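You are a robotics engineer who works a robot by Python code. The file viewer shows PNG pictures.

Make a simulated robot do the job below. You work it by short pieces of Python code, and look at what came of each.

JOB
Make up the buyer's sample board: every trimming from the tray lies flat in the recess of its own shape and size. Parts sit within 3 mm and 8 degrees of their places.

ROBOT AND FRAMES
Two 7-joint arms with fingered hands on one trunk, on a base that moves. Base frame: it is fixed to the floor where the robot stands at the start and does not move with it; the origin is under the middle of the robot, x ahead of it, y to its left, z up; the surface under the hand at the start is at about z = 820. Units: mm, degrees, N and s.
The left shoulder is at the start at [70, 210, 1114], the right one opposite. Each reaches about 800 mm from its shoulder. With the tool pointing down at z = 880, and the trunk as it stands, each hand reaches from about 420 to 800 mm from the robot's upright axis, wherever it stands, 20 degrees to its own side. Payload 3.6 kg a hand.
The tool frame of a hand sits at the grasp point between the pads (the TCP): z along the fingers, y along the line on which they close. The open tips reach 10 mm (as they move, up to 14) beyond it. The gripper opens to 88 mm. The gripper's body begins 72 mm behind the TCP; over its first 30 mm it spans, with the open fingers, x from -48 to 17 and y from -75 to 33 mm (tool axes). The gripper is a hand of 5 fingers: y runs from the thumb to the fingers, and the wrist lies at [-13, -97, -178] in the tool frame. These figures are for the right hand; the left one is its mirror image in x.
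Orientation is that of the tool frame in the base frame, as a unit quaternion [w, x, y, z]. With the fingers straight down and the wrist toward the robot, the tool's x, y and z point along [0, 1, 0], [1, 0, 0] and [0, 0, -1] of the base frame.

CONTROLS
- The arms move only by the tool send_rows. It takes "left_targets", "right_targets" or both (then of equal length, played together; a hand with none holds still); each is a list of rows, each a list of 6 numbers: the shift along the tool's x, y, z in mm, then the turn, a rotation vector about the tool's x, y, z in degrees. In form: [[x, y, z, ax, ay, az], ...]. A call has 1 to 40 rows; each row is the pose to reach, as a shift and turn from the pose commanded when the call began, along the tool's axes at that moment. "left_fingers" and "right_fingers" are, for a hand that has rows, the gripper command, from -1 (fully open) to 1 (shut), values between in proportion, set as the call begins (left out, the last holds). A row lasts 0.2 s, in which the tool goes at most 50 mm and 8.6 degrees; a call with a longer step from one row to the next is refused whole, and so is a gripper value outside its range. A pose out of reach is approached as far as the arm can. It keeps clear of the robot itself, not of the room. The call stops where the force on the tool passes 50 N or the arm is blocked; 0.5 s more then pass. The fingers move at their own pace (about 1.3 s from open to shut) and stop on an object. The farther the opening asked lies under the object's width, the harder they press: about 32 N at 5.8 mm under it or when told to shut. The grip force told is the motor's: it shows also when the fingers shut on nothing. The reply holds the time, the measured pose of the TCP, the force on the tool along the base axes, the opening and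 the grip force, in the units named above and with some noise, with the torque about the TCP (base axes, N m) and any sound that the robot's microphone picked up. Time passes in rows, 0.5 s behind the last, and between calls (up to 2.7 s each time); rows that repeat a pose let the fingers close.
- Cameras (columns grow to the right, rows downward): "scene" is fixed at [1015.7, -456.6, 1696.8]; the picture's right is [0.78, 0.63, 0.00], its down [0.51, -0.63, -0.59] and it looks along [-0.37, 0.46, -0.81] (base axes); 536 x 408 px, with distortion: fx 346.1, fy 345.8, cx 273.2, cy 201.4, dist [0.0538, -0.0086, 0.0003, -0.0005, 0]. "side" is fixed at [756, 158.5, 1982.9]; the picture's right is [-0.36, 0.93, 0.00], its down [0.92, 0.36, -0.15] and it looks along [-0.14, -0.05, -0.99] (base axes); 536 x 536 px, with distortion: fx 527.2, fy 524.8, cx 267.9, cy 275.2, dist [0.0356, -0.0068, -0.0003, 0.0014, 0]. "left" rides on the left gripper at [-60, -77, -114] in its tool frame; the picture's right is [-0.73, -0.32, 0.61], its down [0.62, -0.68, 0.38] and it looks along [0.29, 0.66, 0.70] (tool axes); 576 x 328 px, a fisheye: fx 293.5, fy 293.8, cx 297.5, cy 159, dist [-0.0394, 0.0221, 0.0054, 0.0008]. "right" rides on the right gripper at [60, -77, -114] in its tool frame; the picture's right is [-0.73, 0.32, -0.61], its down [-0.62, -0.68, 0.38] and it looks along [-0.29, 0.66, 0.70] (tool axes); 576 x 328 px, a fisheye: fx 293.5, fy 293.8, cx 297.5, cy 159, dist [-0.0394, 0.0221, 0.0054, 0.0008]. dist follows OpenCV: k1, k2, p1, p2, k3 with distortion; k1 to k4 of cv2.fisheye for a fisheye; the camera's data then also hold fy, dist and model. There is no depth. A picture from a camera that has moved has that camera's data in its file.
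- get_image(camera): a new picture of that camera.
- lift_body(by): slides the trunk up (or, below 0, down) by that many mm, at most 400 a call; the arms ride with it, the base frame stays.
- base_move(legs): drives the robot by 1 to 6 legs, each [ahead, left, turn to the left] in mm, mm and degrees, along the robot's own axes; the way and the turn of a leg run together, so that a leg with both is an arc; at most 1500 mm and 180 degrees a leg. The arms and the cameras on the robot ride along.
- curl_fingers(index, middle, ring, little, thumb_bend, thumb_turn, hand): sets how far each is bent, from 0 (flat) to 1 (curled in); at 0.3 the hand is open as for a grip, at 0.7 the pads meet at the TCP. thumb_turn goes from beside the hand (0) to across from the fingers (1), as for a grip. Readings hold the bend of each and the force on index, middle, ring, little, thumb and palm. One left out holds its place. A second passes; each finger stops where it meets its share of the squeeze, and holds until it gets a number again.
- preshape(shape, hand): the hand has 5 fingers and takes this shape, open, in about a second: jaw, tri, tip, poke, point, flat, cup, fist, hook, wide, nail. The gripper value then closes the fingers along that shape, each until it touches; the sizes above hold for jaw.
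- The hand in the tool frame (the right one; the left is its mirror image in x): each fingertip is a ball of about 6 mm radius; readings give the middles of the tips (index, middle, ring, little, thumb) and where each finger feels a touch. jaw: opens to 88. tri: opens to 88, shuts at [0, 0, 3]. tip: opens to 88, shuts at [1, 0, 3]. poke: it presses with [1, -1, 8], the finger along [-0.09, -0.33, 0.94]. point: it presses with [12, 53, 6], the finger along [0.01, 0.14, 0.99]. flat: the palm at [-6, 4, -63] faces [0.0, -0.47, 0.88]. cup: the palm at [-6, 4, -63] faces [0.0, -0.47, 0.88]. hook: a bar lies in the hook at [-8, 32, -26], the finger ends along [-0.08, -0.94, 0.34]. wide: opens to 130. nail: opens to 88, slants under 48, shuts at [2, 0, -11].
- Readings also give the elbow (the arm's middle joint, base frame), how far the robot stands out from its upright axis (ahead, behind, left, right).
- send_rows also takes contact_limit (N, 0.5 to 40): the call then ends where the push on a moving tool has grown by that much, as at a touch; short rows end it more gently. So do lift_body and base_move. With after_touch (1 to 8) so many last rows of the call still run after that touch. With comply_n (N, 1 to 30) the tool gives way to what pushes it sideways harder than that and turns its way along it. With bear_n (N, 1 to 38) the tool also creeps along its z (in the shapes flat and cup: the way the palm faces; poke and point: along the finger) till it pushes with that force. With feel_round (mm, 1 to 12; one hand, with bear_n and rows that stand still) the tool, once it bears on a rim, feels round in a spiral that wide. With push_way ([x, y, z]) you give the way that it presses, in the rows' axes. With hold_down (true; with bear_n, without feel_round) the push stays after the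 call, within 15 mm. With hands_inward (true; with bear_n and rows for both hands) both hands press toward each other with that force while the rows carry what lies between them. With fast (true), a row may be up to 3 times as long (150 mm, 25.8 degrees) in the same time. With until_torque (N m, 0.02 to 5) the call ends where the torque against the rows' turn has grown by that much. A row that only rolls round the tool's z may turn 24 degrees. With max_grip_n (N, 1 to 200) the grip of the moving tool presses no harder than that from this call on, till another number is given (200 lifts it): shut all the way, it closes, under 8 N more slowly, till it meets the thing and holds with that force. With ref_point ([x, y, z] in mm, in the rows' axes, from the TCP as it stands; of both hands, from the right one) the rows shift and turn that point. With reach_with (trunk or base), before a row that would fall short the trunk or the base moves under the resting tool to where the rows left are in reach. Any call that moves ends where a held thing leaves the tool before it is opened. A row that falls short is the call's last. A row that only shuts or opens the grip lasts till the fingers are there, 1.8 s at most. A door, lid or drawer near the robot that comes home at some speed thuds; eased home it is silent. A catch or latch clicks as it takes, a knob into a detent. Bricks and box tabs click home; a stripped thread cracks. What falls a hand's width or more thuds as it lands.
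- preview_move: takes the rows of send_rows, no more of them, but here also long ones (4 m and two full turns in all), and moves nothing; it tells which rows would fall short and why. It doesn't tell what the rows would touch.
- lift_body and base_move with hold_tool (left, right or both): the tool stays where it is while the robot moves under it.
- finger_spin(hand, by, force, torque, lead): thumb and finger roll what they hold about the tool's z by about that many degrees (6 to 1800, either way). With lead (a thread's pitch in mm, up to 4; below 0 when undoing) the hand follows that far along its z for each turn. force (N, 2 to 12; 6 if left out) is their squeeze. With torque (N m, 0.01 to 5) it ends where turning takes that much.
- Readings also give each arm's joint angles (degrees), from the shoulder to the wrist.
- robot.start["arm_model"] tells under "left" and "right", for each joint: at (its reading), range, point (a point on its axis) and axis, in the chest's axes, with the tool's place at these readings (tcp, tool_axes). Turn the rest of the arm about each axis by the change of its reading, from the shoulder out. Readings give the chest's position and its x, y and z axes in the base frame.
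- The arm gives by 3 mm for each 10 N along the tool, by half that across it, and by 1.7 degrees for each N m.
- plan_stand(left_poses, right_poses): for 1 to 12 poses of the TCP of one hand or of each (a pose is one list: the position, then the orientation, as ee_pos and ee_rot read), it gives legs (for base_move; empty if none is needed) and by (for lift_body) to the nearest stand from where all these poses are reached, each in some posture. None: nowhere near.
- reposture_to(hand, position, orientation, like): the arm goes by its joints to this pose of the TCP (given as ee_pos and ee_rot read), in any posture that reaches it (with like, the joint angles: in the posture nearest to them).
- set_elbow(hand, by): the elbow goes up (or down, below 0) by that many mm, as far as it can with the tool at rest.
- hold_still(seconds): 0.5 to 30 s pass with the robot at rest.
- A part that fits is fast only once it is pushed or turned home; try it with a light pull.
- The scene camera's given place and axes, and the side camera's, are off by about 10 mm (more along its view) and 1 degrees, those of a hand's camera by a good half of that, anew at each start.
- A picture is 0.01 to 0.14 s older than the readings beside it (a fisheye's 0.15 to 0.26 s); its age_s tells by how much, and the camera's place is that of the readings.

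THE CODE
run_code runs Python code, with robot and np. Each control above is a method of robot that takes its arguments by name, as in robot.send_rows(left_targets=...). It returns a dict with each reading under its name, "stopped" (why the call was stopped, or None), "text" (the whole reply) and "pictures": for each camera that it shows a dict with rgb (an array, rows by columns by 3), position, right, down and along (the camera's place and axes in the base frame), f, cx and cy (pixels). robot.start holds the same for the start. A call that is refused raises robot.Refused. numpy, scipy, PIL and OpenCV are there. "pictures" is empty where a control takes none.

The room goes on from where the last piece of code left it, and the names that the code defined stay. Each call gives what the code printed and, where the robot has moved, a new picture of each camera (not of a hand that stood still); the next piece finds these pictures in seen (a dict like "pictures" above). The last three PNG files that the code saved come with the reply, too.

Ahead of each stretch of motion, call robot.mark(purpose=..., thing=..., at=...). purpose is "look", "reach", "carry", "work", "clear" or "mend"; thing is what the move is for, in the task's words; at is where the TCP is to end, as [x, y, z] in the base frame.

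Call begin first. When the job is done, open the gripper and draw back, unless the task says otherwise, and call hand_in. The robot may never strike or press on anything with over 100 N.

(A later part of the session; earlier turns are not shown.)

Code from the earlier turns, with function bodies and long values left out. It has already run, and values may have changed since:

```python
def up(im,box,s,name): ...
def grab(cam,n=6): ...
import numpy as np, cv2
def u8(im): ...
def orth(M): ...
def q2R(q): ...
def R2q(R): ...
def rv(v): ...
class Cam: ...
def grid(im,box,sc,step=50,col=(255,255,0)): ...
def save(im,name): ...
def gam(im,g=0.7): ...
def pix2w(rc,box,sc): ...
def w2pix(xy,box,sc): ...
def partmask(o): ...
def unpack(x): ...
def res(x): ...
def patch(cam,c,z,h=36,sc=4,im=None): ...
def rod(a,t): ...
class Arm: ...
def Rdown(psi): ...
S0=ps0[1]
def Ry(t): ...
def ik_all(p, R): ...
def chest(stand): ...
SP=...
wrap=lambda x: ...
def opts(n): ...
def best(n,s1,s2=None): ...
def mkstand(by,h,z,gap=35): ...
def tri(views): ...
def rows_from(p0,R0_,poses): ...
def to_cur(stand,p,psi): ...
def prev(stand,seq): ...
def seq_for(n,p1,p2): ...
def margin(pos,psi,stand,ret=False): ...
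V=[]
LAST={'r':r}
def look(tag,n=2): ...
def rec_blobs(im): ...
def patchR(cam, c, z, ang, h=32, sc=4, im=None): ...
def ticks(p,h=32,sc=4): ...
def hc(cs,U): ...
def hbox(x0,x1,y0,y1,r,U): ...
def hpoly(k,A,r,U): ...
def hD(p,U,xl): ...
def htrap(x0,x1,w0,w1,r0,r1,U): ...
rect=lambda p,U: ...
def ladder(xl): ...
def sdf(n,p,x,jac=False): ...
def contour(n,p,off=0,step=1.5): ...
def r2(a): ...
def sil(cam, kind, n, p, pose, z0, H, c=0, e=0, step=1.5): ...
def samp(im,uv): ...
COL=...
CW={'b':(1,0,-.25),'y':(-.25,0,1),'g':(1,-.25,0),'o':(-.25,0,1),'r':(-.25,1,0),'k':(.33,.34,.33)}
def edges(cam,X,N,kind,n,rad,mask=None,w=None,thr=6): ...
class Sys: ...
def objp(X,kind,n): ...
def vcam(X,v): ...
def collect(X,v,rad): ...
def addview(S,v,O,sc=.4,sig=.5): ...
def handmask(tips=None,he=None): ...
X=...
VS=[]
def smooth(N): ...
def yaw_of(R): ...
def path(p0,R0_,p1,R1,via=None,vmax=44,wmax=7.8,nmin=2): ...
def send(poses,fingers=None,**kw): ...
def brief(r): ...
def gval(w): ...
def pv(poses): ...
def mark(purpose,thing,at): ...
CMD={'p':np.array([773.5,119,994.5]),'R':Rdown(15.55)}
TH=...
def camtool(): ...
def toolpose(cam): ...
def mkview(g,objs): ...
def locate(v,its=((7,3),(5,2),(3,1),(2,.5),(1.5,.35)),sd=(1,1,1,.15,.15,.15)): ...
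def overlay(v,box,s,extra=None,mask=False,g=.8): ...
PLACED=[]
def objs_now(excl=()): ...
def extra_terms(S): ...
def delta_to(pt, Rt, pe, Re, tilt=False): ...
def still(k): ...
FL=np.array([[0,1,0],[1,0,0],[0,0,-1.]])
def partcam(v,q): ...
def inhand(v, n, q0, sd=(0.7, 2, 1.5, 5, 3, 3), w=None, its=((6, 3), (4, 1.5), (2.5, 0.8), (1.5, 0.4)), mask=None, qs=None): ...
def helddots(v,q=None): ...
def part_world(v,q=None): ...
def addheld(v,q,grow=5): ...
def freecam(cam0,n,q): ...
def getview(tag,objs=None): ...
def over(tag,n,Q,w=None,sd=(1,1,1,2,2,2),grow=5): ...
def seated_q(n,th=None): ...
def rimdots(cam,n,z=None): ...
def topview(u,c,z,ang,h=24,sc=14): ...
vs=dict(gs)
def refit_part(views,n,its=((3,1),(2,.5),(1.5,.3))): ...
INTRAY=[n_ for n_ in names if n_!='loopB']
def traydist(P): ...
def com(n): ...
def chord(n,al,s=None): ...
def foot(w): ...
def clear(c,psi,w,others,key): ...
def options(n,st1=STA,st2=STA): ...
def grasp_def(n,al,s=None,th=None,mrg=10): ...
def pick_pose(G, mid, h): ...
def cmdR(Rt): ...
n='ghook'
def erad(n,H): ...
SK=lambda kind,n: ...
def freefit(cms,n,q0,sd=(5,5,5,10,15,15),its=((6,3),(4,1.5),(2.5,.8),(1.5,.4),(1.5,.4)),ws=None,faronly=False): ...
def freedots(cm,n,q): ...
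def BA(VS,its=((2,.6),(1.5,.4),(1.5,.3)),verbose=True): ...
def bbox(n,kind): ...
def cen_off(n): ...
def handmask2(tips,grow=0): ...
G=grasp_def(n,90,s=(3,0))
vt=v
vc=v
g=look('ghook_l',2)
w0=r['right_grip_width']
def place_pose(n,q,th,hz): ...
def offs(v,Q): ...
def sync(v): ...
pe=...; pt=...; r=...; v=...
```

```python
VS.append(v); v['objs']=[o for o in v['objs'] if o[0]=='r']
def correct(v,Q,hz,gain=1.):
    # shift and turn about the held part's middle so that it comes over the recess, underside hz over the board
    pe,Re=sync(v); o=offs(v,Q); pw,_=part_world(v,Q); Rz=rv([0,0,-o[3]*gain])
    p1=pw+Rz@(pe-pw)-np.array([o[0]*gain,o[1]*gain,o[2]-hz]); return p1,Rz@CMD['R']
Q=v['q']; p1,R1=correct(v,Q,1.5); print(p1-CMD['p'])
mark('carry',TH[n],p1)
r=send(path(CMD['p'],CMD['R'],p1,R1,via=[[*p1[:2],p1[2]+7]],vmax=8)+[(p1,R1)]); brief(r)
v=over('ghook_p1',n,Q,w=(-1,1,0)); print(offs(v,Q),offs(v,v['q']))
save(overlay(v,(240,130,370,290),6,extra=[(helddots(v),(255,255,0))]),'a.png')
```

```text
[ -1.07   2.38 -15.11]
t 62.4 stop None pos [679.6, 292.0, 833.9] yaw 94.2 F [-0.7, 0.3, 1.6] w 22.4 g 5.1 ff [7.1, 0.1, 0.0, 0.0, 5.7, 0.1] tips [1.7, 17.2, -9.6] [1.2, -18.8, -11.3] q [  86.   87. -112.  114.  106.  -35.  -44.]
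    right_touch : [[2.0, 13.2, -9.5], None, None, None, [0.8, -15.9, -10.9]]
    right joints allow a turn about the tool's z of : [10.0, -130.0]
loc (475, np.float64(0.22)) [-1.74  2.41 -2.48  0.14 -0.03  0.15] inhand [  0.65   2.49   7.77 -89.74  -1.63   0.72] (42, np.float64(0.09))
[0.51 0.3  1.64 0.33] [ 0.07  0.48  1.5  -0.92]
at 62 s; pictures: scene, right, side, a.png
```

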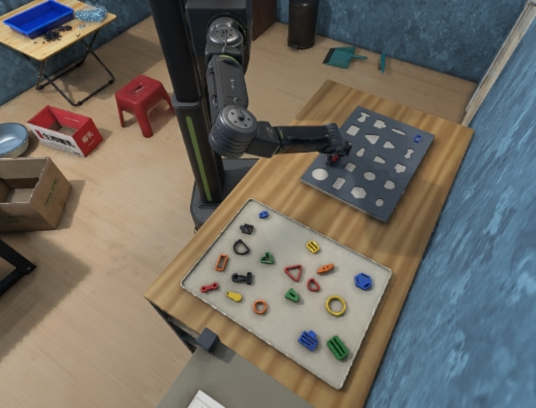

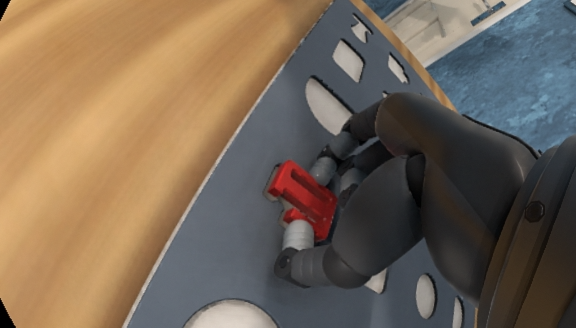

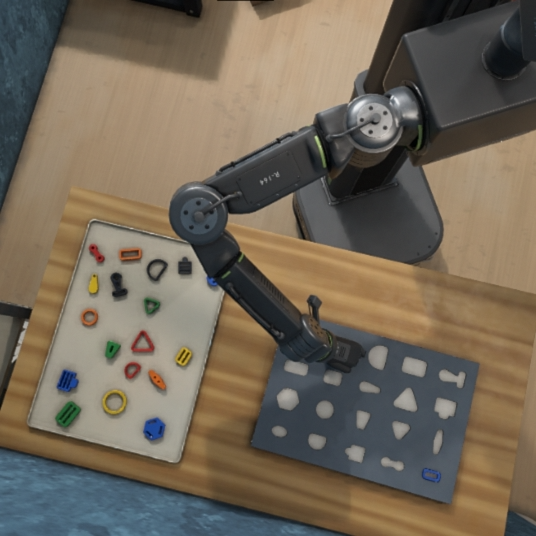

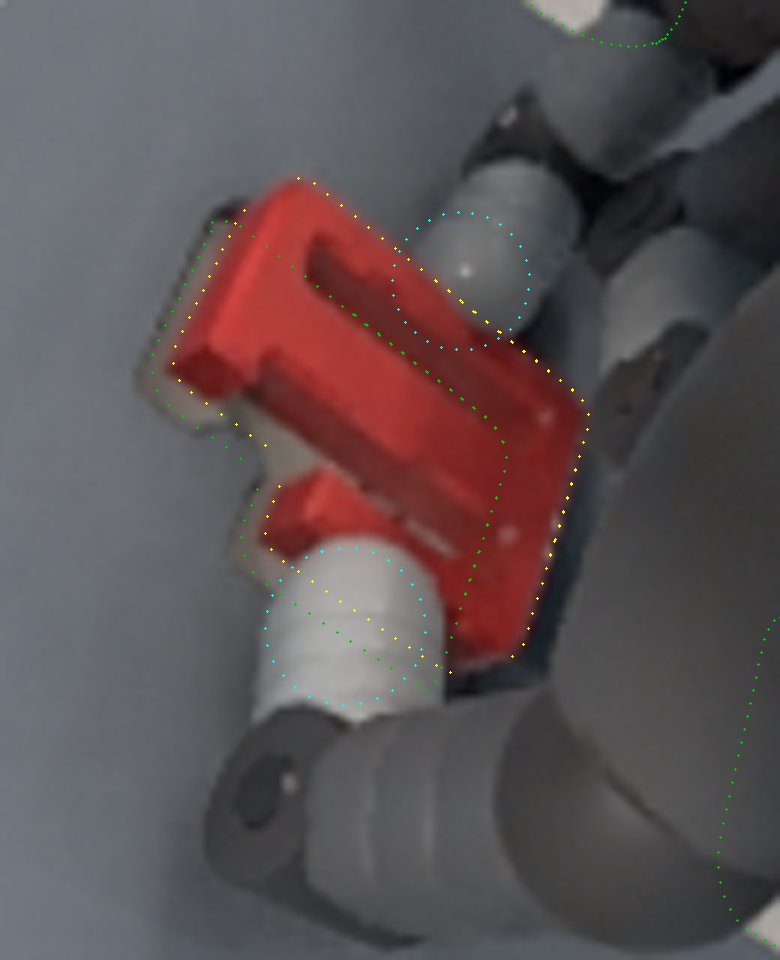

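```python
def seated_q(n,th): return np.array([*(X['r:'+n][:2]+r2(th)@cen_off(n)),X['zb'][0]-X['D'][0]+X['h:'+n][0]/2,th,0,0])
CHW={'b':(0,1,-1),'r':(-1,1,0),'o':(-1,0,1),'y':(-.5,-.5,1),'g':(.6,-1,.4),'k':(.33,.34,.33)}
def checkview(tag,n,th,s=7,fn='a.png'):
    g=look(tag,2); v=mkview(g,objs_now([n])); l=locate(v,sd=(2,2,2,.15,.15,.15)); ch=vcam(X,v); q0=seated_q(n,th)
    qq=freefit([(ch,v['mask'])],n,q0,sd=(2,2,.01,4,.01,.01),ws=CHW[COL[n]],faronly=True,its=((4,1.5),(2.5,.8),(1.5,.4)))
    d=qq[0]-q0; print('if seated: offset',d[:2],'turn %.1f'%d[3],qq[2:],'loc',l)
    u=rimdots(ch,n); c=(u.max(0)+u.min(0))/2+[4,-2]; hw=int(max((u.max(0)-u.min(0)).max()/2+14,45)); x0=int(max(c[0]-hw,0)); y0=int(min(max(c[1]-hw,0),328-2*hw))
    v['chk']=(n,th); s=680/(2*hw); bx=(x0,y0,x0+2*hw,y0+2*hw); u2=dict(v); u2['objs']=[]
    im=np.hstack([cv2.resize(gam(v['rgb'],.65)[bx[1]:bx[3],bx[0]:bx[2]],None,fx=s,fy=s,interpolation=cv2.INTER_CUBIC),overlay(u2,bx,s,extra=[(freedots(ch,n,q0),(255,255,0)),(u,(0,255,0))],g=.65)])
    save(im,fn); return v
VS.append(v); v['objs']=[o for o in v['objs'] if o[0]=='r']
mark('clear',TH[n],CMD['p']+[0,0,25])
r=send(still(1),gval(G['w']+7)); brief(r)
v=checkview('ghook_r',n,G['th'])
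```

```text
t 64.0 stop None pos [679.7, 291.6, 833.5] yaw 94.2 F [0.5, -0.3, 1.7] w 38.5 g 0.0 ff [1.5, 0.1, 0.0, 0.1, 0.0, 0.1] tips [0.8, 25.7, -11.3] [0.6, -24.5, -12.6] q [  86.   87. -112.  114.  106.  -35.  -44.]
    left_mean force : [-0.06, 0.22, 0.0]
    right_mean force : [-0.13, -0.06, 1.25]
    right_touch : [[4.9, 23.2, -4.1], None, None, None, None]
    right joints allow a turn about the tool's z of : [10.0, -130.0]
if seated: offset [-0.44 -1.06] turn -0.5 (72, np.float64(0.08)) loc (471, np.float64(0.22))
at 64 s; pictures: scene, right, side, a.png
```

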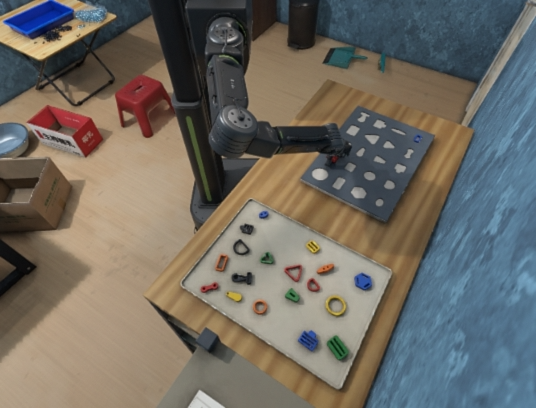

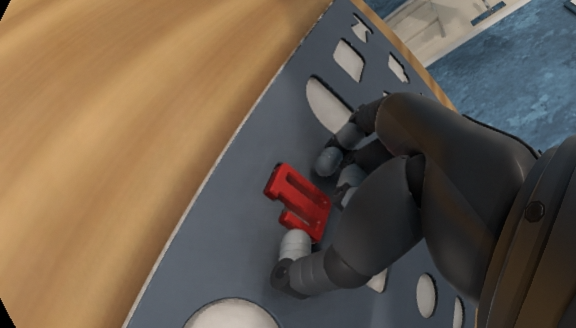

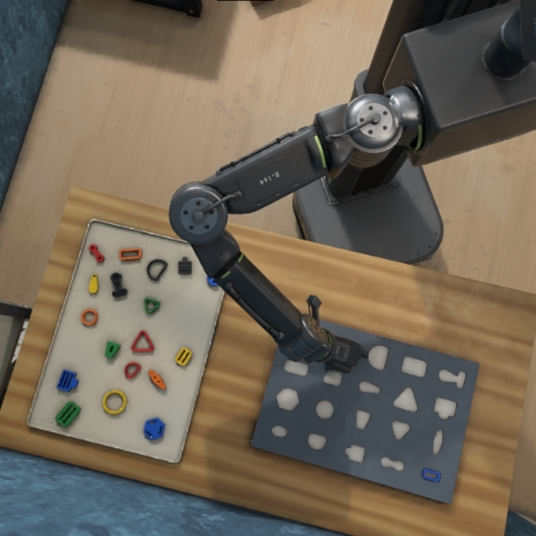

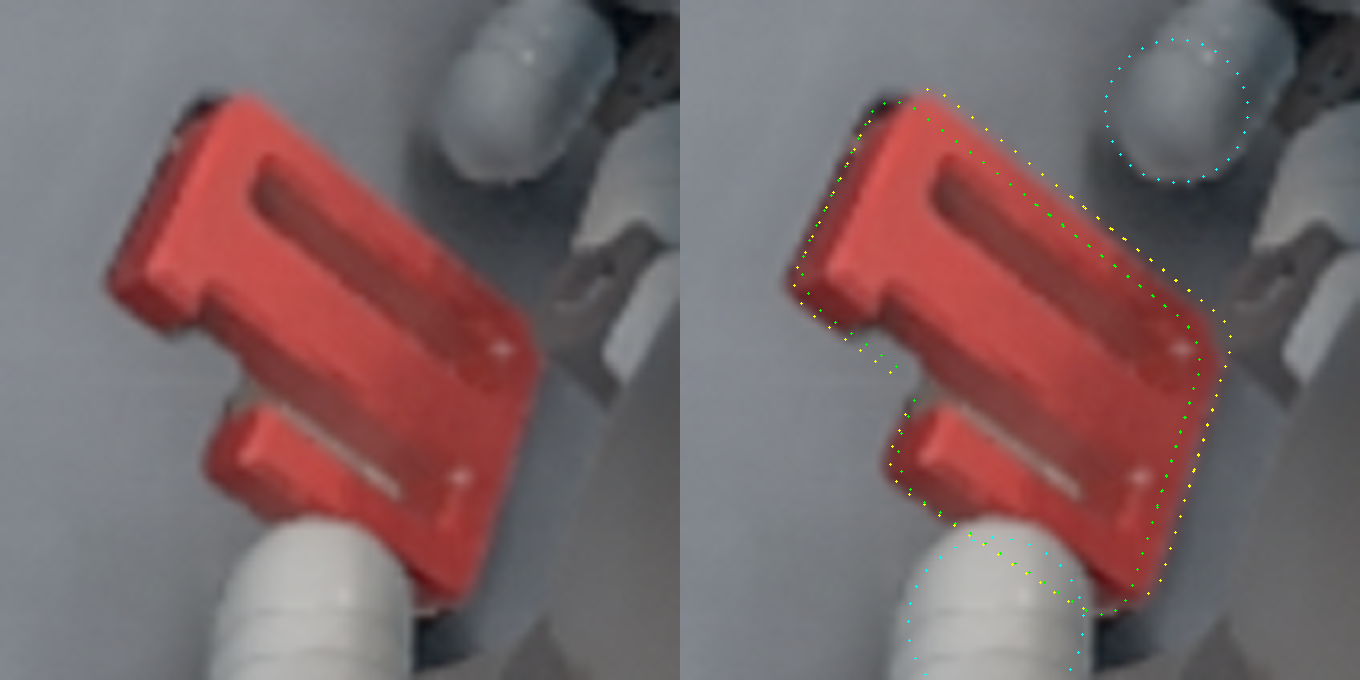

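```python
PLACED.append('ghook')
LSD=(2,2,2,.15,.15,.15)
def topdots(cm,n,q):
    H,c=X['h:'+n]; e=erad(n,H); P,N=contour(n,X['t:'+n],-c); return freecam(cm,n,q).proj(np.c_[P-N*.3*e,np.full(len(P),H-.3*e)])
def checkview(tag,n,th,fn='a.png'):
    g=look(tag,2); v=mkview(g,objs_now([n])); l=locate(v,sd=LSD); ch=vcam(X,v); q0=seated_q(n,th)
    qq=freefit([(ch,v['mask'])],n,q0,sd=(2,2,.01,4,.01,.01),ws=CHW[COL[n]],faronly=True,its=((4,1.5),(2.5,.8),(1.5,.4)))
    d=qq[0]-q0; ray=q0[:3]-ch.p; print('if seated: offset',d[:2],'turn %.1f'%d[3],qq[2:],'loc',l,'(on the rim it would seem shifted by',ray[:2]/-ray[2]*X['D'][0],')')
    u=rimdots(ch,n); c=(u.max(0)+u.min(0))/2+[3,-2]; hw=int(max((u.max(0)-u.min(0)).max()/2+12,38)); x0=int(max(c[0]-hw,0)); y0=int(min(max(c[1]-hw,0),328-2*hw))
    v['chk']=(n,th); s=560/(2*hw); bx=(x0,y0,x0+2*hw,y0+2*hw); u2=dict(v); u2['objs']=[]; CHK[n]=v
    im=np.hstack([cv2.resize(gam(v['rgb'],.65)[bx[1]:bx[3],bx[0]:bx[2]],None,fx=s,fy=s,interpolation=cv2.INTER_CUBIC),overlay(u2,bx,s,extra=[(topdots(ch,n,qq[0]),(255,255,0)),(u,(0,255,0))],g=.65)])
    save(im,fn); return v
CHK={}
def shoulder():
    r=LAST['r']; return np.array(r['chest position'])+np.array(r['chest axes']).T@S0
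def travel(p1,R1,up0=25,up1=35,bulge=None,vmax=44):
    p0=CMD['p']; d=p1-p0; d[2]=0; out=None
    for b in ([0,40,80,130] if bulge is None else [bulge]):
        nrm=np.array([d[1],-d[0],0])/np.linalg.norm(d)
        if nrm@((p0+p1)/2-shoulder())<0: nrm=-nrm
        ps=path(p0,CMD['R'],p1,R1,via=[p0+d*.12+nrm*b+[0,0,up0],p1-d*.12+nrm*b+[0,0,up1]],vmax=vmax)+[(p1,R1)]
        ok=pv(ps)
        if ok.startswith('every'): return ps
        print('bulge',b,ok[:160])
    return None
NAILZ=-3.8   # tool z of the nails' lower end
def reach(G,h=24):
    n=G['n']; pt,Rt=pick_pose(G,np.array([.7,.5,G.get('nz',NAILZ)]),h); ps=travel(pt,Rt)
    if ps is None: return None
    mark('reach',TH[n],pt); r=send(ps,gval(G['open'])); brief(r)
    g=look(n+'_h%d'%len(V),2); v=mkview(g,objs_now()); l=locate(v,sd=LSD); print('loc',l,X['v:'+v['id']]-X['he'],'hand off by',toolpose(vcam(X,v))[0]-pt); VS.append(v); G['vh']=v
    return v
def descend(G,v):
    n=G['n']; pe,Re=sync(v); pt,Rt=pick_pose(G,np.array([.7,.5,G.get('nz',NAILZ)]),0.8); p1,R1=delta_to(pt,Rt,pe,Re)
    mark('reach',TH[n],pt)
    r=send(path(CMD['p'],CMD['R'],p1,R1,via=[[*p1[:2],p1[2]+14]],vmax=12))
    r=send(still(4),bear_n=3); brief(r)
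    g=look(n+'_t%d'%len(V),2); v=mkview(g,objs_now()); l=locate(v,sd=LSD); pe,Re=sync(v); d=pe-[*pt[:2],X['zt'][0]]
    print('loc',l,'hand off by (ahead,left,z)',FL@Re.T@d,'yaw %.1f'%wrap(yaw_of(Re)-yaw_of(Rt))); G['vt']=v; return v
def tray_q(v,n):
    pe,Re=toolpose(vcam(X,v)); return np.array([*(FL@Re.T@(np.array([*X['p:'+n][:2],X['zt'][0]+X['h:'+n][0]/2])-pe)),wrap(X['p:'+n][2]-yaw_of(Re)),0,0])
def grip(G,force=5):
    n=G['n']; VS.append(G['vt']); r=send(still(1),1.0,bear_n=3,max_grip_n=force); brief(r); print('part width %.1f'%G['w'])
    g=look(n+'_c%d'%len(V),2); INTRAY.remove(n); v=mkview(g,objs_now()); v['held']=n
    BA(VS,its=((1.5,.4),(1.5,.3)),verbose=False); X['v:'+v['id']]=X['v:'+G['vt']['id']].copy()
    q0=tray_q(v,n); addheld(v,q0,8); locate(v,sd=LSD); q0=tray_q(v,n); sync(v)
    q=inhand(v,n,q0,sd=(3,2,1.5,6,4,4),mask=v['hmask']); print('before',q0,'\nheld  ',q[0],q[2:],'H',X['h:'+n]); G['vc']=v; return v
def liftup(G):
    n=G['n']; mark('carry',TH[n],CMD['p']+[0,0,22]); r=send([(CMD['p']+[0,0,z],CMD['R']) for z in (6,14,22,22)]); brief(r)
    if r['stopped']: return None
    q0=G['vc']['q']; g=look(n+'_l%d'%len(V),2); v=mkview(g,objs_now()); v['held']=n; addheld(v,q0); locate(v,sd=LSD)
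    q=inhand(v,n,q0,sd=(1,1,1,4,3,3),mask=v['hmask']); print('lifted',q[0],q[2:]); G['vl']=v; G['Q']=q[0]; sync(v); return v
def hv(u,s=4.2,box=(235,125,375,290)): return overlay(u,box,s,extra=[(helddots(u),(255,255,0))] if 'q' in u else None)
def over(tag,n,Q,w=None,sd=(1,1,.7,2.5,2,2),grow=5):
    g=look(tag+str(len(V)),2); v=mkview(g,[o for o in objs_now() if o[0]=='r']); v['held']=n
    addheld(v,Q,grow); l=locate(v,sd=LSD)
    q=inhand(v,n,Q,sd=sd,mask=v['hmask'],w=CHW[COL[n]] if w is None else w,its=((3,1.5),(2.5,.8),(1.5,.4))); print('loc',l,'inhand',q[0],q[2:],'offset (x,y,height,turn)',offs(v,q[0]))
    return v
def carry(G,hz=16):
    n=G['n']; pt,Rt=place_pose(n,G['Q'],G['th'],hz); ps=travel(pt,Rt,up0=35,up1=30,vmax=42)
    if ps is None: return None
    mark('carry',TH[n],pt); r=send(ps); brief(r)
    if r['stopped']: return None
    v=over(n+'_ph',n,G['Q']); VS.append(v); G['vp']=v; return v
def lower(G,hz=1.5,Q=None):
    n=G['n']; v=G['vp']; Q=v['q'] if Q is None else Q; p1,R1=correct(v,Q,hz); mark('carry',TH[n],p1)
    dz=CMD['p'][2]-p1[2]
    r=send((path(CMD['p'],CMD['R'],p1,R1,via=[[*p1[:2],p1[2]+dz/2]],vmax=8) if dz>4 else [(p1,R1)])+[(p1,R1)]); brief(r)
    v=over(n+'_p',n,Q); G['vp']=v; return v
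def release(G,extra=6):
    n=G['n']; VS.append(G['vp']) if G['vp']['id'] not in [u['id'] for u in VS] else None
    mark('clear',TH[n],CMD['p']+[0,0,24]); p=CMD['p']
    r=send(still(5)+[(p+[0,0,z],CMD['R']) for z in (5,14,24,24)],gval(G['w']+extra)); brief(r)
    PLACED.append(n); v=checkview(n+'_r%d'%len(V),n,G['th']); sync(v); return v
sync(v); mark('clear',TH['ghook'],CMD['p']+[0,0,24])
r=send(path(CMD['p'],CMD['R'],CMD['p']+[0,0,24],CMD['R'],vmax=14)+[(CMD['p']+[0,0,24],CMD['R'])])
v=checkview('ghook_r2','ghook',G['th'],'b.png'); sync(v)
G=grasp_def('toggle',270,th=X['r:toggle'][2]+180); print(G)
v=reach(G); save(overlay(v,(170,100,400,328),4),'a.png')
```

```text
if seated: offset [-0.41 -0.92] turn -0.8 (83, np.float64(0.13)) loc (485, np.float64(0.2)) (on the rim it would seem shifted by [0.98 1.61] )
{'n': 'toggle', 'al': 270, 'cc': array([-0., -0.]), 'w': np.float64(16.80000000000024), 'open': np.float64(26.80000000000024), 'th': np.float64(185.4728636651994)}
t 70.3 stop None pos [880.2, -45.6, 846.2] yaw -27.3 F [0.1, 0.2, 0.4] w 27.4 g 0.1 ff [0.0, 0.0, 0.0, 0.0, 0.0, 0.0] tips [1.0, 20.0, -10.9] [1.0, -19.5, -11.5] q [  95.   99. -117.   82.   55.  -47.   69.]
    right joints allow a turn about the tool's z of : [80.0, -30.0]
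loc (354, np.float64(0.25)) [-0.45 -0.47  0.76 -0.06 -0.02  0.01] hand off by [0.   4.04 2.13]
at 70 s; pictures: scene, right, side, b.png, a.png
```

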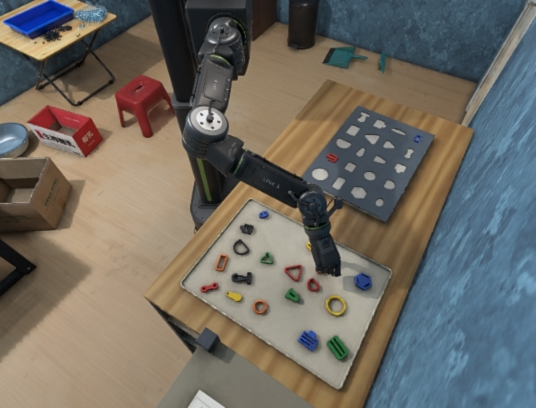

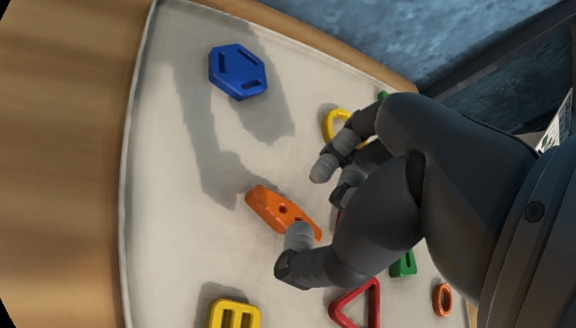

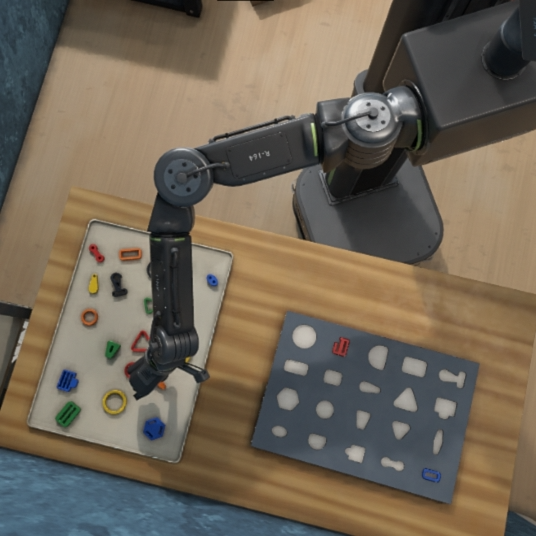

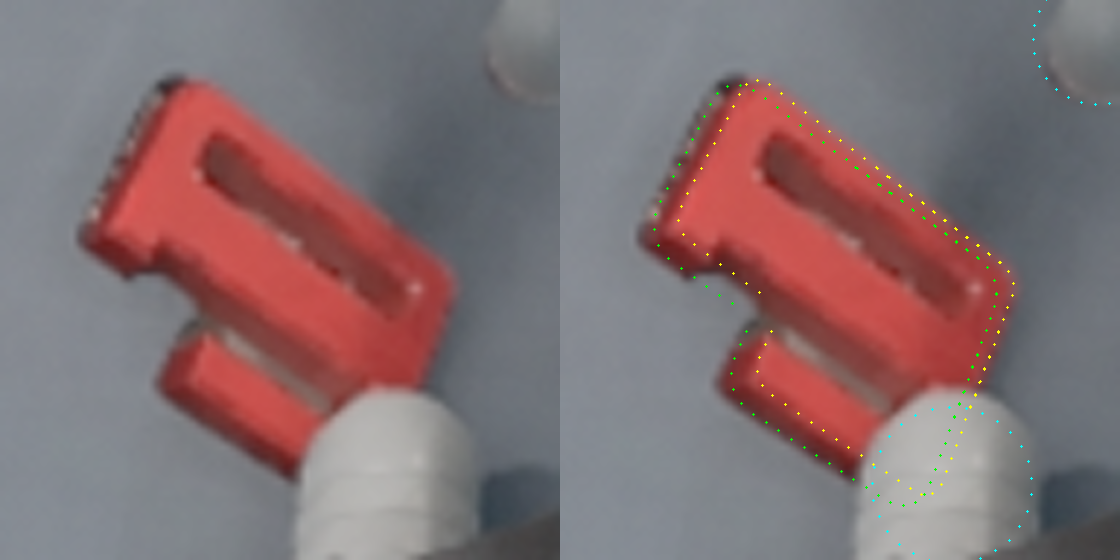

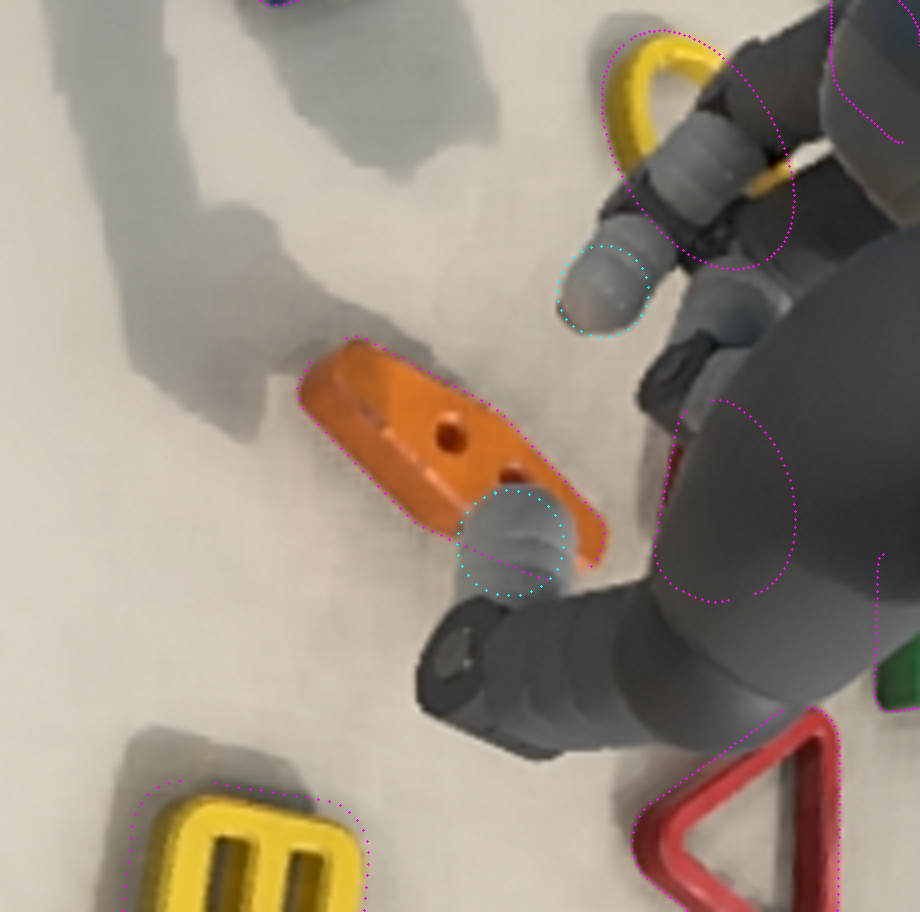

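```python
CW['y']=CHW['y']; CW['o']=CHW['o']
for k in ('sliderS','ringL','pull','ringS','rectO'):
    X['t:'+k]=X['s:'+k].copy(); X['h:'+k]=np.array([min(X['h:'+k][0],7),.7])
print(refit_part([vs,G['vh']],'sliderS',its=((5,2),(3,1),(2,.5))))
S=BA(VS,its=((3,1),(2,.6),(1.5,.4),(1.5,.3)))
for k in ('sliderS','ringL','pull','ringS','rectO','toggle','hex'): print(k,X['p:'+k],X['h:'+k],X['e:'+k],bbox(k,'r')-bbox(k,'p'))
save(overlay(G['vh'],(180,30,420,328),3),'b.png')
G.update(grasp_def('toggle',270,th=X['r:toggle'][2]+180))
v=descend(G,G['vh'])
save(hv(v,5),'a.png')
```

```text
[-1.91 -0.62 -2.2 ]
[('ghook_t2', 225, 0.14), ('ghook_ph', 498, 0.15), ('ghook_p1', 478, 0.15), ('toggle_h30', 365, 0.18)]
he [-1.11  0.14 -3.77 -0.82  0.21  0.36] zb [837.13] D [2.56] zt [824.01] c [0.81] B [5.45]
sliderS [815.17 -16.69 -10.85] [7.53 0.81] [0.88] [0.81 0.81 0.77 0.77]
ringL [ 953.89 -115.52   -0.14] [8.85 0.81] [2.41] [0.83 0.83 0.83 0.83]
pull [ 741.03 -257.75   18.88] [9.24 0.93] [1.17] [1.42 0.93 0.79 0.79]
ringS [ 808.92 -237.9    -0.32] [8.82 0.82] [2.37] [0.86 0.86 0.86 0.86]
rectO [ 650.16 -210.8   115.65] [11.05  0.82] [2.45] [1.23 1.23 0.9  0.9 ]
toggle [879.61 -49.62  62.81] [12.5   0.89] [1.05] [0.99 0.99 1.25 1.25]
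hex [974.86 -16.74   8.8 ] [7.52 0.8 ] [1.08] [0.83 0.83 0.81 0.81]
t 72.6 stop None pos [879.7, -48.8, 820.1] yaw -27.3 F [-0.1, -0.3, 1.9] w 27.4 g 0.1 ff [0.6, 0.1, 0.1, 0.0, 0.0, 0.1] tips [1.0, 20.0, -10.9] [1.0, -19.5, -11.5] q [  92.   97. -121.   79.   54.  -42.   74.]
    left_mean force : [-0.22, 0.04, 0.04]
    right_mean force : [0.1, -0.11, 0.03]
    right_touch : [[3.7, 17.4, -4.0], None, None, None, None]
    right joints allow a turn about the tool's z of : [80.0, -20.0]
loc (314, np.float64(0.24)) hand off by (ahead,left,z) [-0.31  0.85 -4.3 ] yaw -0.1
at 73 s; pictures: scene, right, side, b.png, a.png
```

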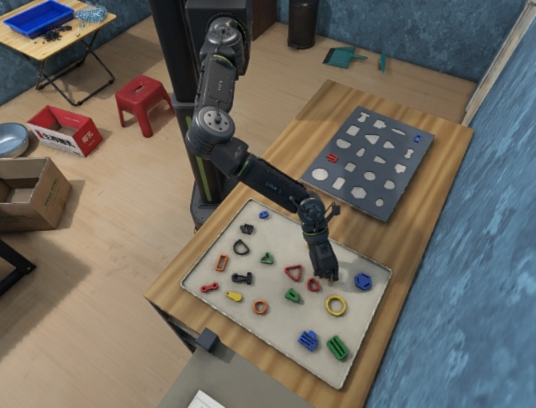

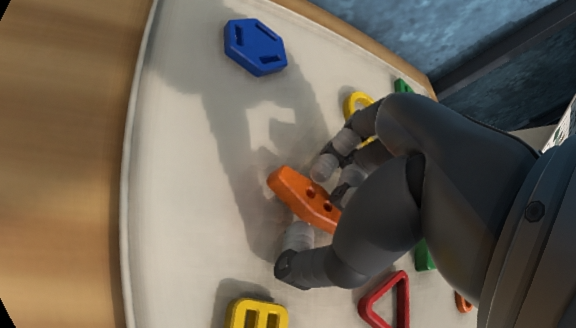

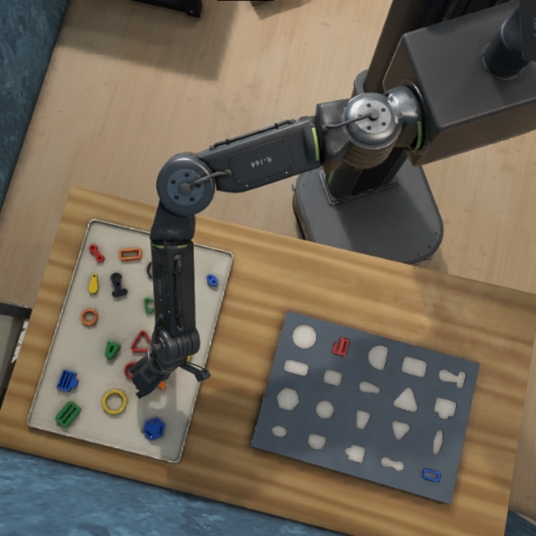

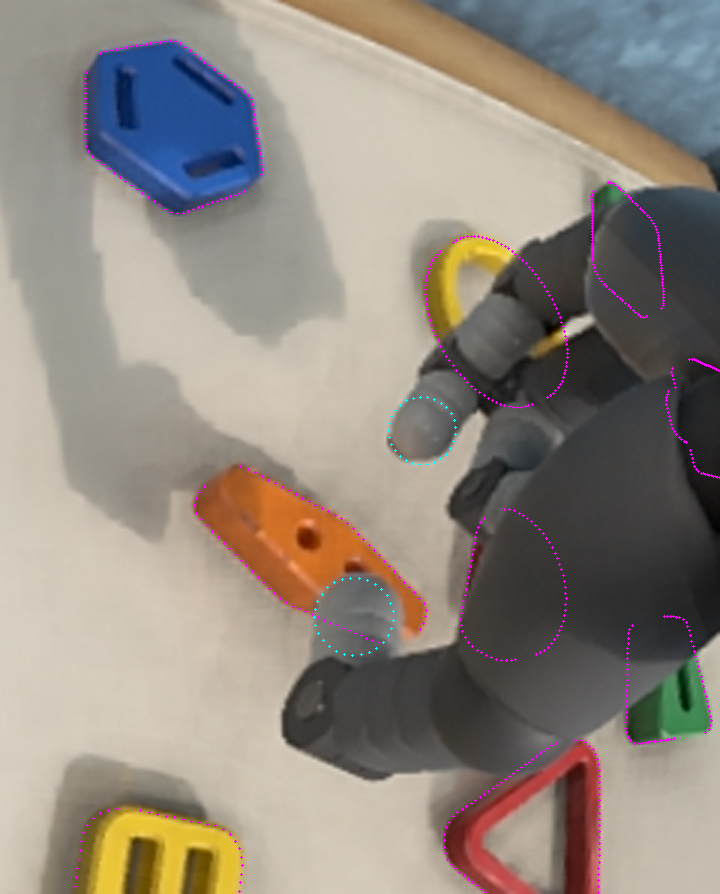

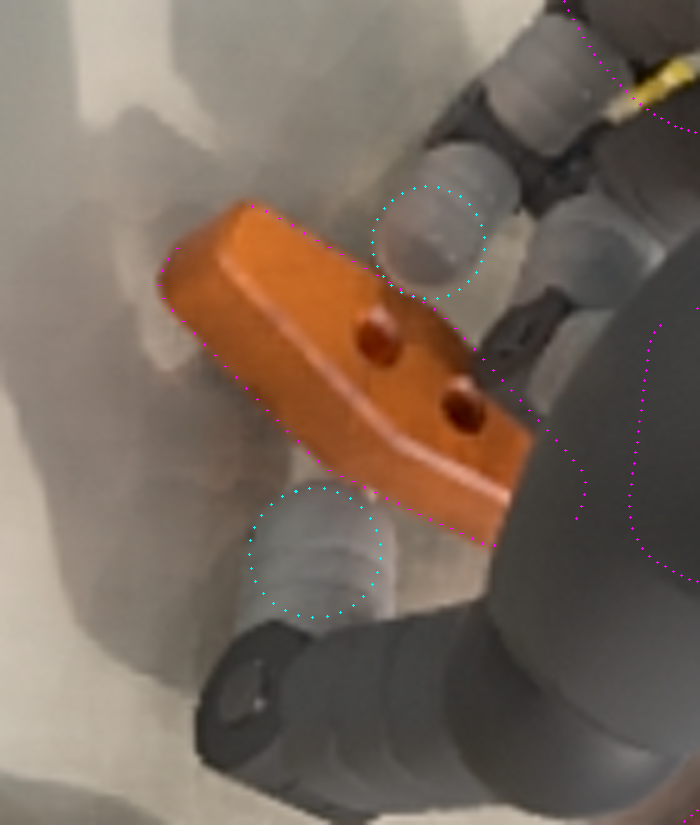

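```python
v=grip(G); v2=liftup(G)
save(np.hstack([hv(v),hv(v2)]),'a.png')
```

```text
t 74.7 stop None pos [879.4, -47.8, 819.0] yaw -27.3 F [1.4, 0.3, 3.8] w 13.1 g 4.8 ff [7.2, 0.0, 0.0, 0.0, 4.5, 0.0] tips [1.5, 10.8, -11.6] [3.1, -13.9, -12.4] q [  92.   96. -121.   79.   54.  -42.   74.]
    right_touch : [[3.0, 7.2, -6.4], None, None, None, [0.9, -9.5, -10.0]]
    right joints allow a turn about the tool's z of : [80.0, -20.0]
part width 16.2
before [ 1.22 -0.98 12.12 89.98  0.    0.  ] 
held   [-1.42 -0.25 12.18 90.94  0.79  1.62] (34, np.float64(0.16)) H [12.48  0.89]
t 75.8 stop None pos [878.9, -48.4, 838.9] yaw -27.3 F [-0.1, 0.3, 0.3] w 12.2 g 5.0 ff [3.9, 0.0, 0.0, 0.0, 4.2, 0.0] tips [2.0, 10.9, -10.4] [3.1, -13.9, -12.4] q [  93.   99. -117.   81.   55.  -46.   70.]
    right_touch : [[0.7, 6.4, -10.4], None, None, None, [1.2, -9.2, -9.5]]
    right joints allow a turn about the tool's z of : [80.0, -30.0]
lifted [-1.32 -0.16 12.12 90.66 -0.12  0.99] (34, np.float64(0.12))
at 76 s; pictures: scene, right, side, a.png
```

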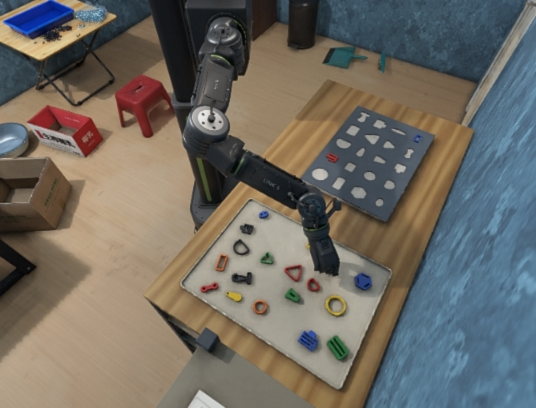

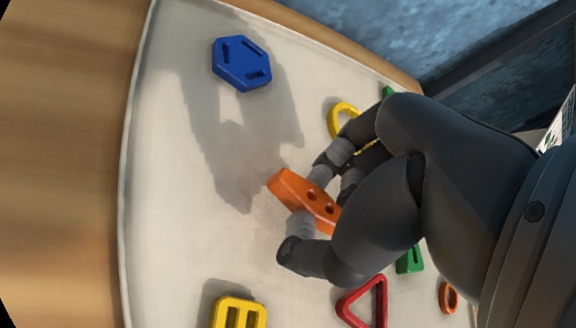

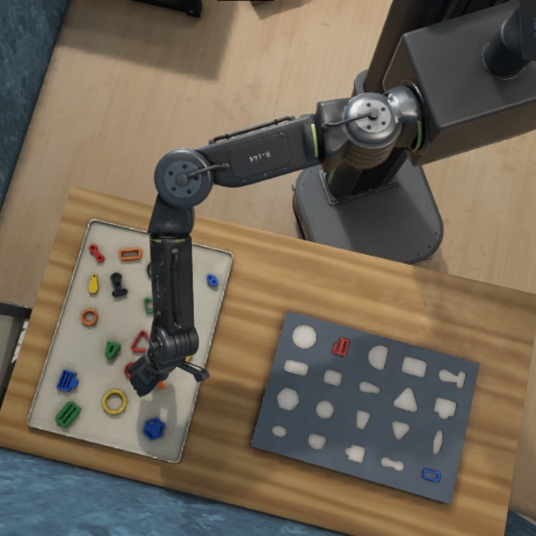

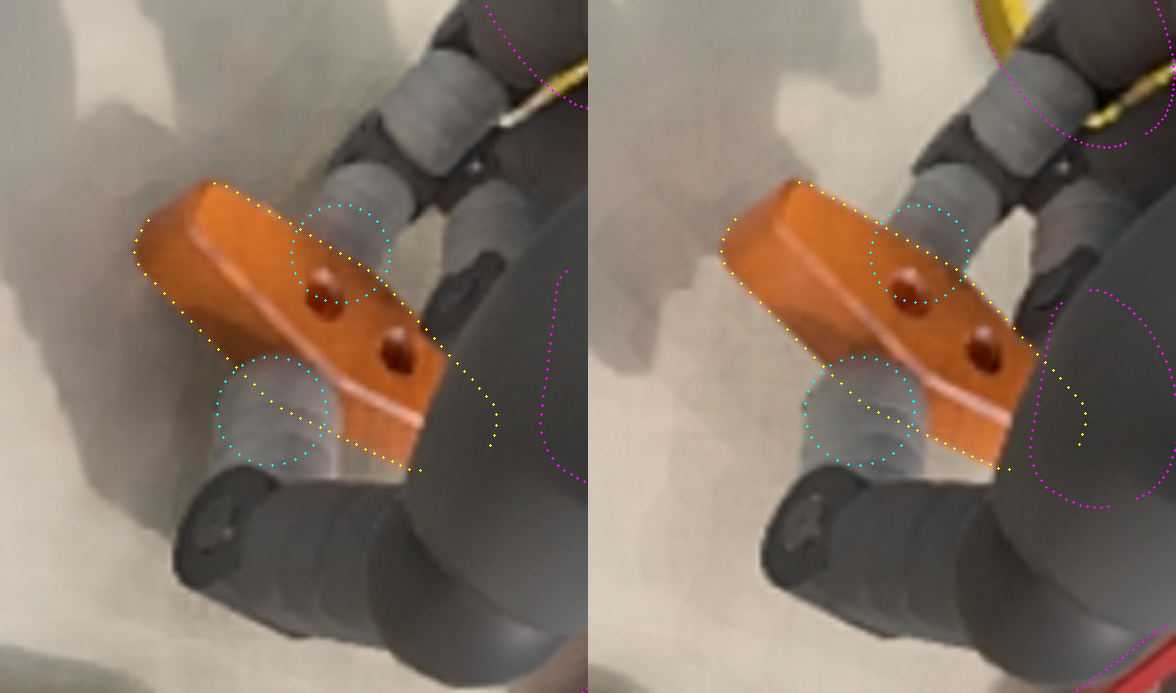

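```python
print(X['he'],X['zt'],X['zb']); HE0=X['he'].copy(); _et=extra_terms
def extra_terms(S): S.prior('he',HE0,[.05,.05,.05,.05,.05,.05]); return None
v=carry(G)
if v is not None:
    im=hv(v,4,(215,125,375,300)); v=lower(G,2.3); save(np.hstack([im,hv(v,4,(215,125,375,300))]),'a.png')
```

```text
[-1.06  0.16 -3.7  -0.82  0.19  0.37] [823.86] [837.03]
t 78.4 stop stopped in row 12 (right hand): the held thing left the tool; the commanded pose is now the measured one pos [831.8, 250.5, 868.9] yaw 34.3 F [-0.9, -1.0, -0.1] w 0.0 g 0.1 ff [0.1, 0.0, 0.0, 0.0, 0.1, 0.0] tips [3.9, 3.2, -10.4] [2.5, -8.2, -13.1] q [  93.   85. -112.  102.   65.  -39.   35.]
    right joints allow a turn about the tool's z of : [60.0, -90.0]
    stopped in row 12 (right hand) : the held thing left the tool; the commanded pose is now the measured one
at 78 s; pictures: scene, right, side
```

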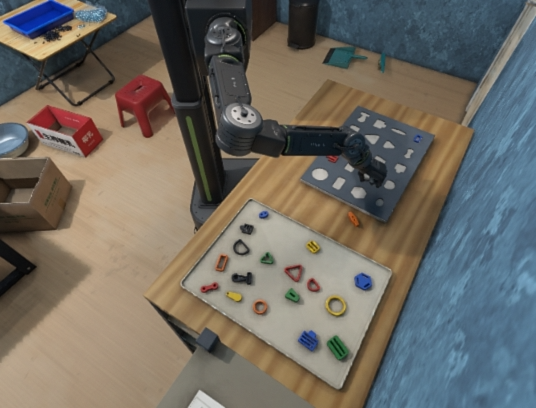

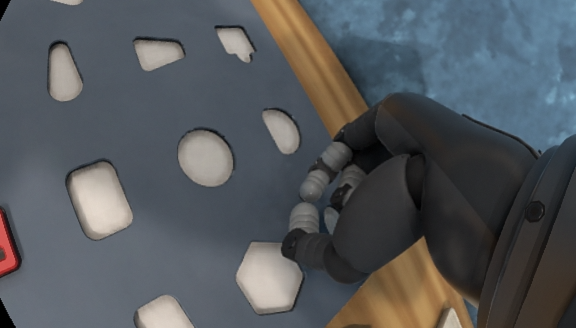

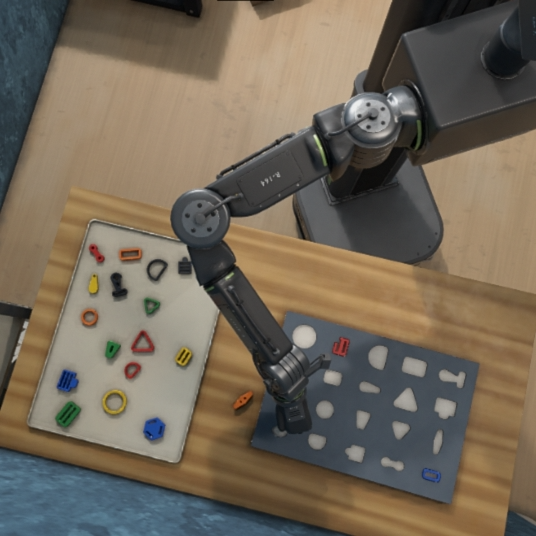

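```python
g=look('tog_drop',2); v=mkview(g,objs_now()); print(locate(v,sd=(3,3,3,.3,.3,.3)),X['v:'+v['id']]-X['he']); VS.append(v); pe,Re=sync(v); CMD['R']=orth(Re); print(pe,yaw_of(Re),Re[:,2])
def fixedcams(k=4):
    a=grab('side',k); b=grab('scene',k); return Cam(a,X['v:side1']),Cam(b,X['v:scene0'])
cside,csc=fixedcams()
P_,e_=tri([(cside,(243,401)),(csc,(353.5,219))]); print(P_,e_)
best_=[]
for th in (120,130,140):
    qq=freefit([(cside,None),(csc,None)],'toggle',[*P_,th,0,0],sd=(4,4,4,15,5,5)); print(qq); best_.append(qq)
qf=min(best_,key=lambda q:q[3])[0]
def crop(cam,P,h,s,dots=None,g=.8):
    u=cam.proj(P); x0=int(u[0]-h); y0=int(u[1]-h); im=cv2.resize(gam(cam.im,g)[y0:y0+2*h,x0:x0+2*h],None,fx=s,fy=s,interpolation=cv2.INTER_CUBIC)
    for d in (dots if dots is not None else []): cv2.circle(im,tuple(np.round((d-[x0-.5,y0-.5])*s-.5).astype(int)),1,(0,255,255),-1)
    return im
save(np.hstack([crop(c_,P_,20,14,freedots(c_,'toggle',qf)) for c_ in (cside,csc)]),'a.png')
```

```text
(550, np.float64(0.24)) [-1.9  -3.37  0.75  0.21 -0.2  -0.48]
[831.86 253.1  867.27] 35.068217641674416 [-0. -0. -1.]
[856.57 136.45 824.67] [np.float64(0.3), np.float64(0.2)]
(array([854.95, 134.34, 826.83, 150.33,  -2.22,  -0.18]), array([0.6 , 0.42, 0.98, 1.05, 2.68, 2.99]), 86, np.float64(0.22))
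(array([854.93, 134.34, 826.86, 150.46,  -2.1 ,  -0.11]), array([0.6 , 0.42, 0.98, 1.05, 2.67, 2.98]), 86, np.float64(0.23))
(array([854.95, 134.34, 826.8 , 150.51,  -2.07,  -0.03]), array([0.6 , 0.42, 0.98, 1.04, 2.67, 3.  ]), 86, np.float64(0.22))
at 78 s; pictures: a.png
```

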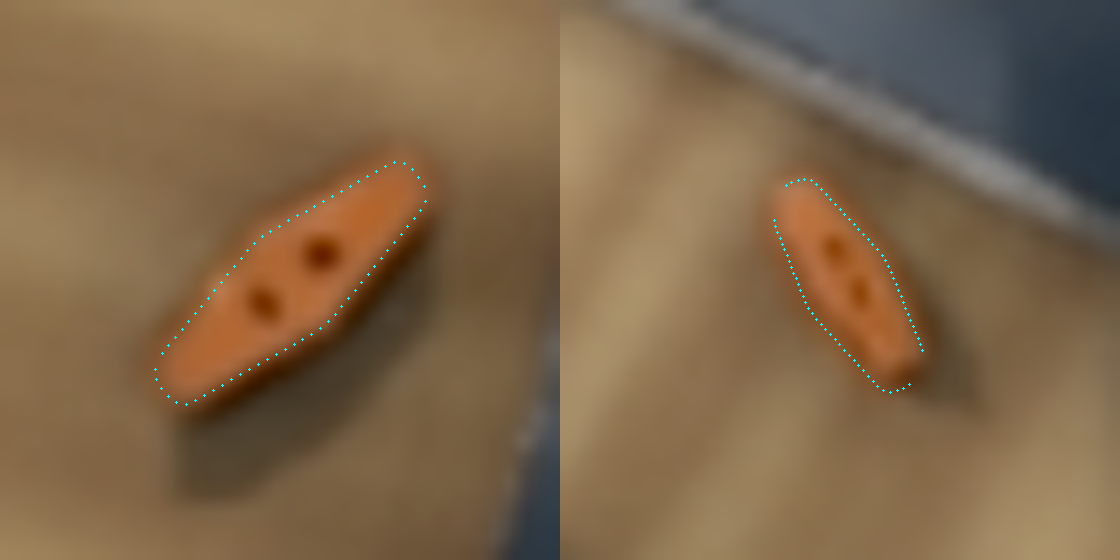

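```python
n='toggle'; ZTAB=X['zt'][0]-3.6
Rt=Rdown(60.4); pt=np.array([*qf[:2],ZTAB+30])-Rt@[.7,.5,NAILZ]
ps=path(CMD['p'],CMD['R'],pt,Rt,via=[CMD['p']+[10,-90,5]],vmax=35)+[(pt,Rt)]; print(pv(ps))
mark('mend',TH[n],pt); r=send(ps,gval(26)); brief(r)
g=look('tog_h',2); v=mkview(g,objs_now()); print(locate(v,sd=LSD)); ch=vcam(X,v); pe,Re=sync(v); print(pe-pt)
cside,csc=Cam(cside.__dict__|{},None) if False else cside,csc
qq=freefit([(ch,v['mask']),(cside,None),(csc,None)],n,qf,sd=(2,2,2,3,.1,.1)); print(qq,qq[0][2]-X['h:'+n][0]/2-X['zt'][0])
save(overlay(v,(170,60,420,328),3.5,extra=[(freedots(ch,n,qq[0]),(255,255,0))]),'a.png')
```

```text
every row is in reach
t 80.3 stop None pos [854.8, 130.8, 846.7] yaw 59.9 F [0.3, 0.1, -0.6] w 25.9 g 0.1 ff [0.1, 0.1, 0.1, 0.1, 0.1, 0.0] tips [1.2, 18.7, -9.6] [0.5, -19.1, -10.8] q [  90.   90. -113.   79.  127.  -39.  -54.]
    right joints allow a turn about the tool's z of : [10.0, -50.0]
(356, np.float64(0.19))
[-1.58 -4.28  0.21]
(array([854.5 , 134.46, 826.15, 149.8 ,  -2.22,  -0.17]), array([0.22, 0.17, 0.35, 0.29, 0.1 , 0.1 ]), 177, np.float64(0.19)) -3.960875690015314
at 80 s; pictures: scene, right, side, a.png
```

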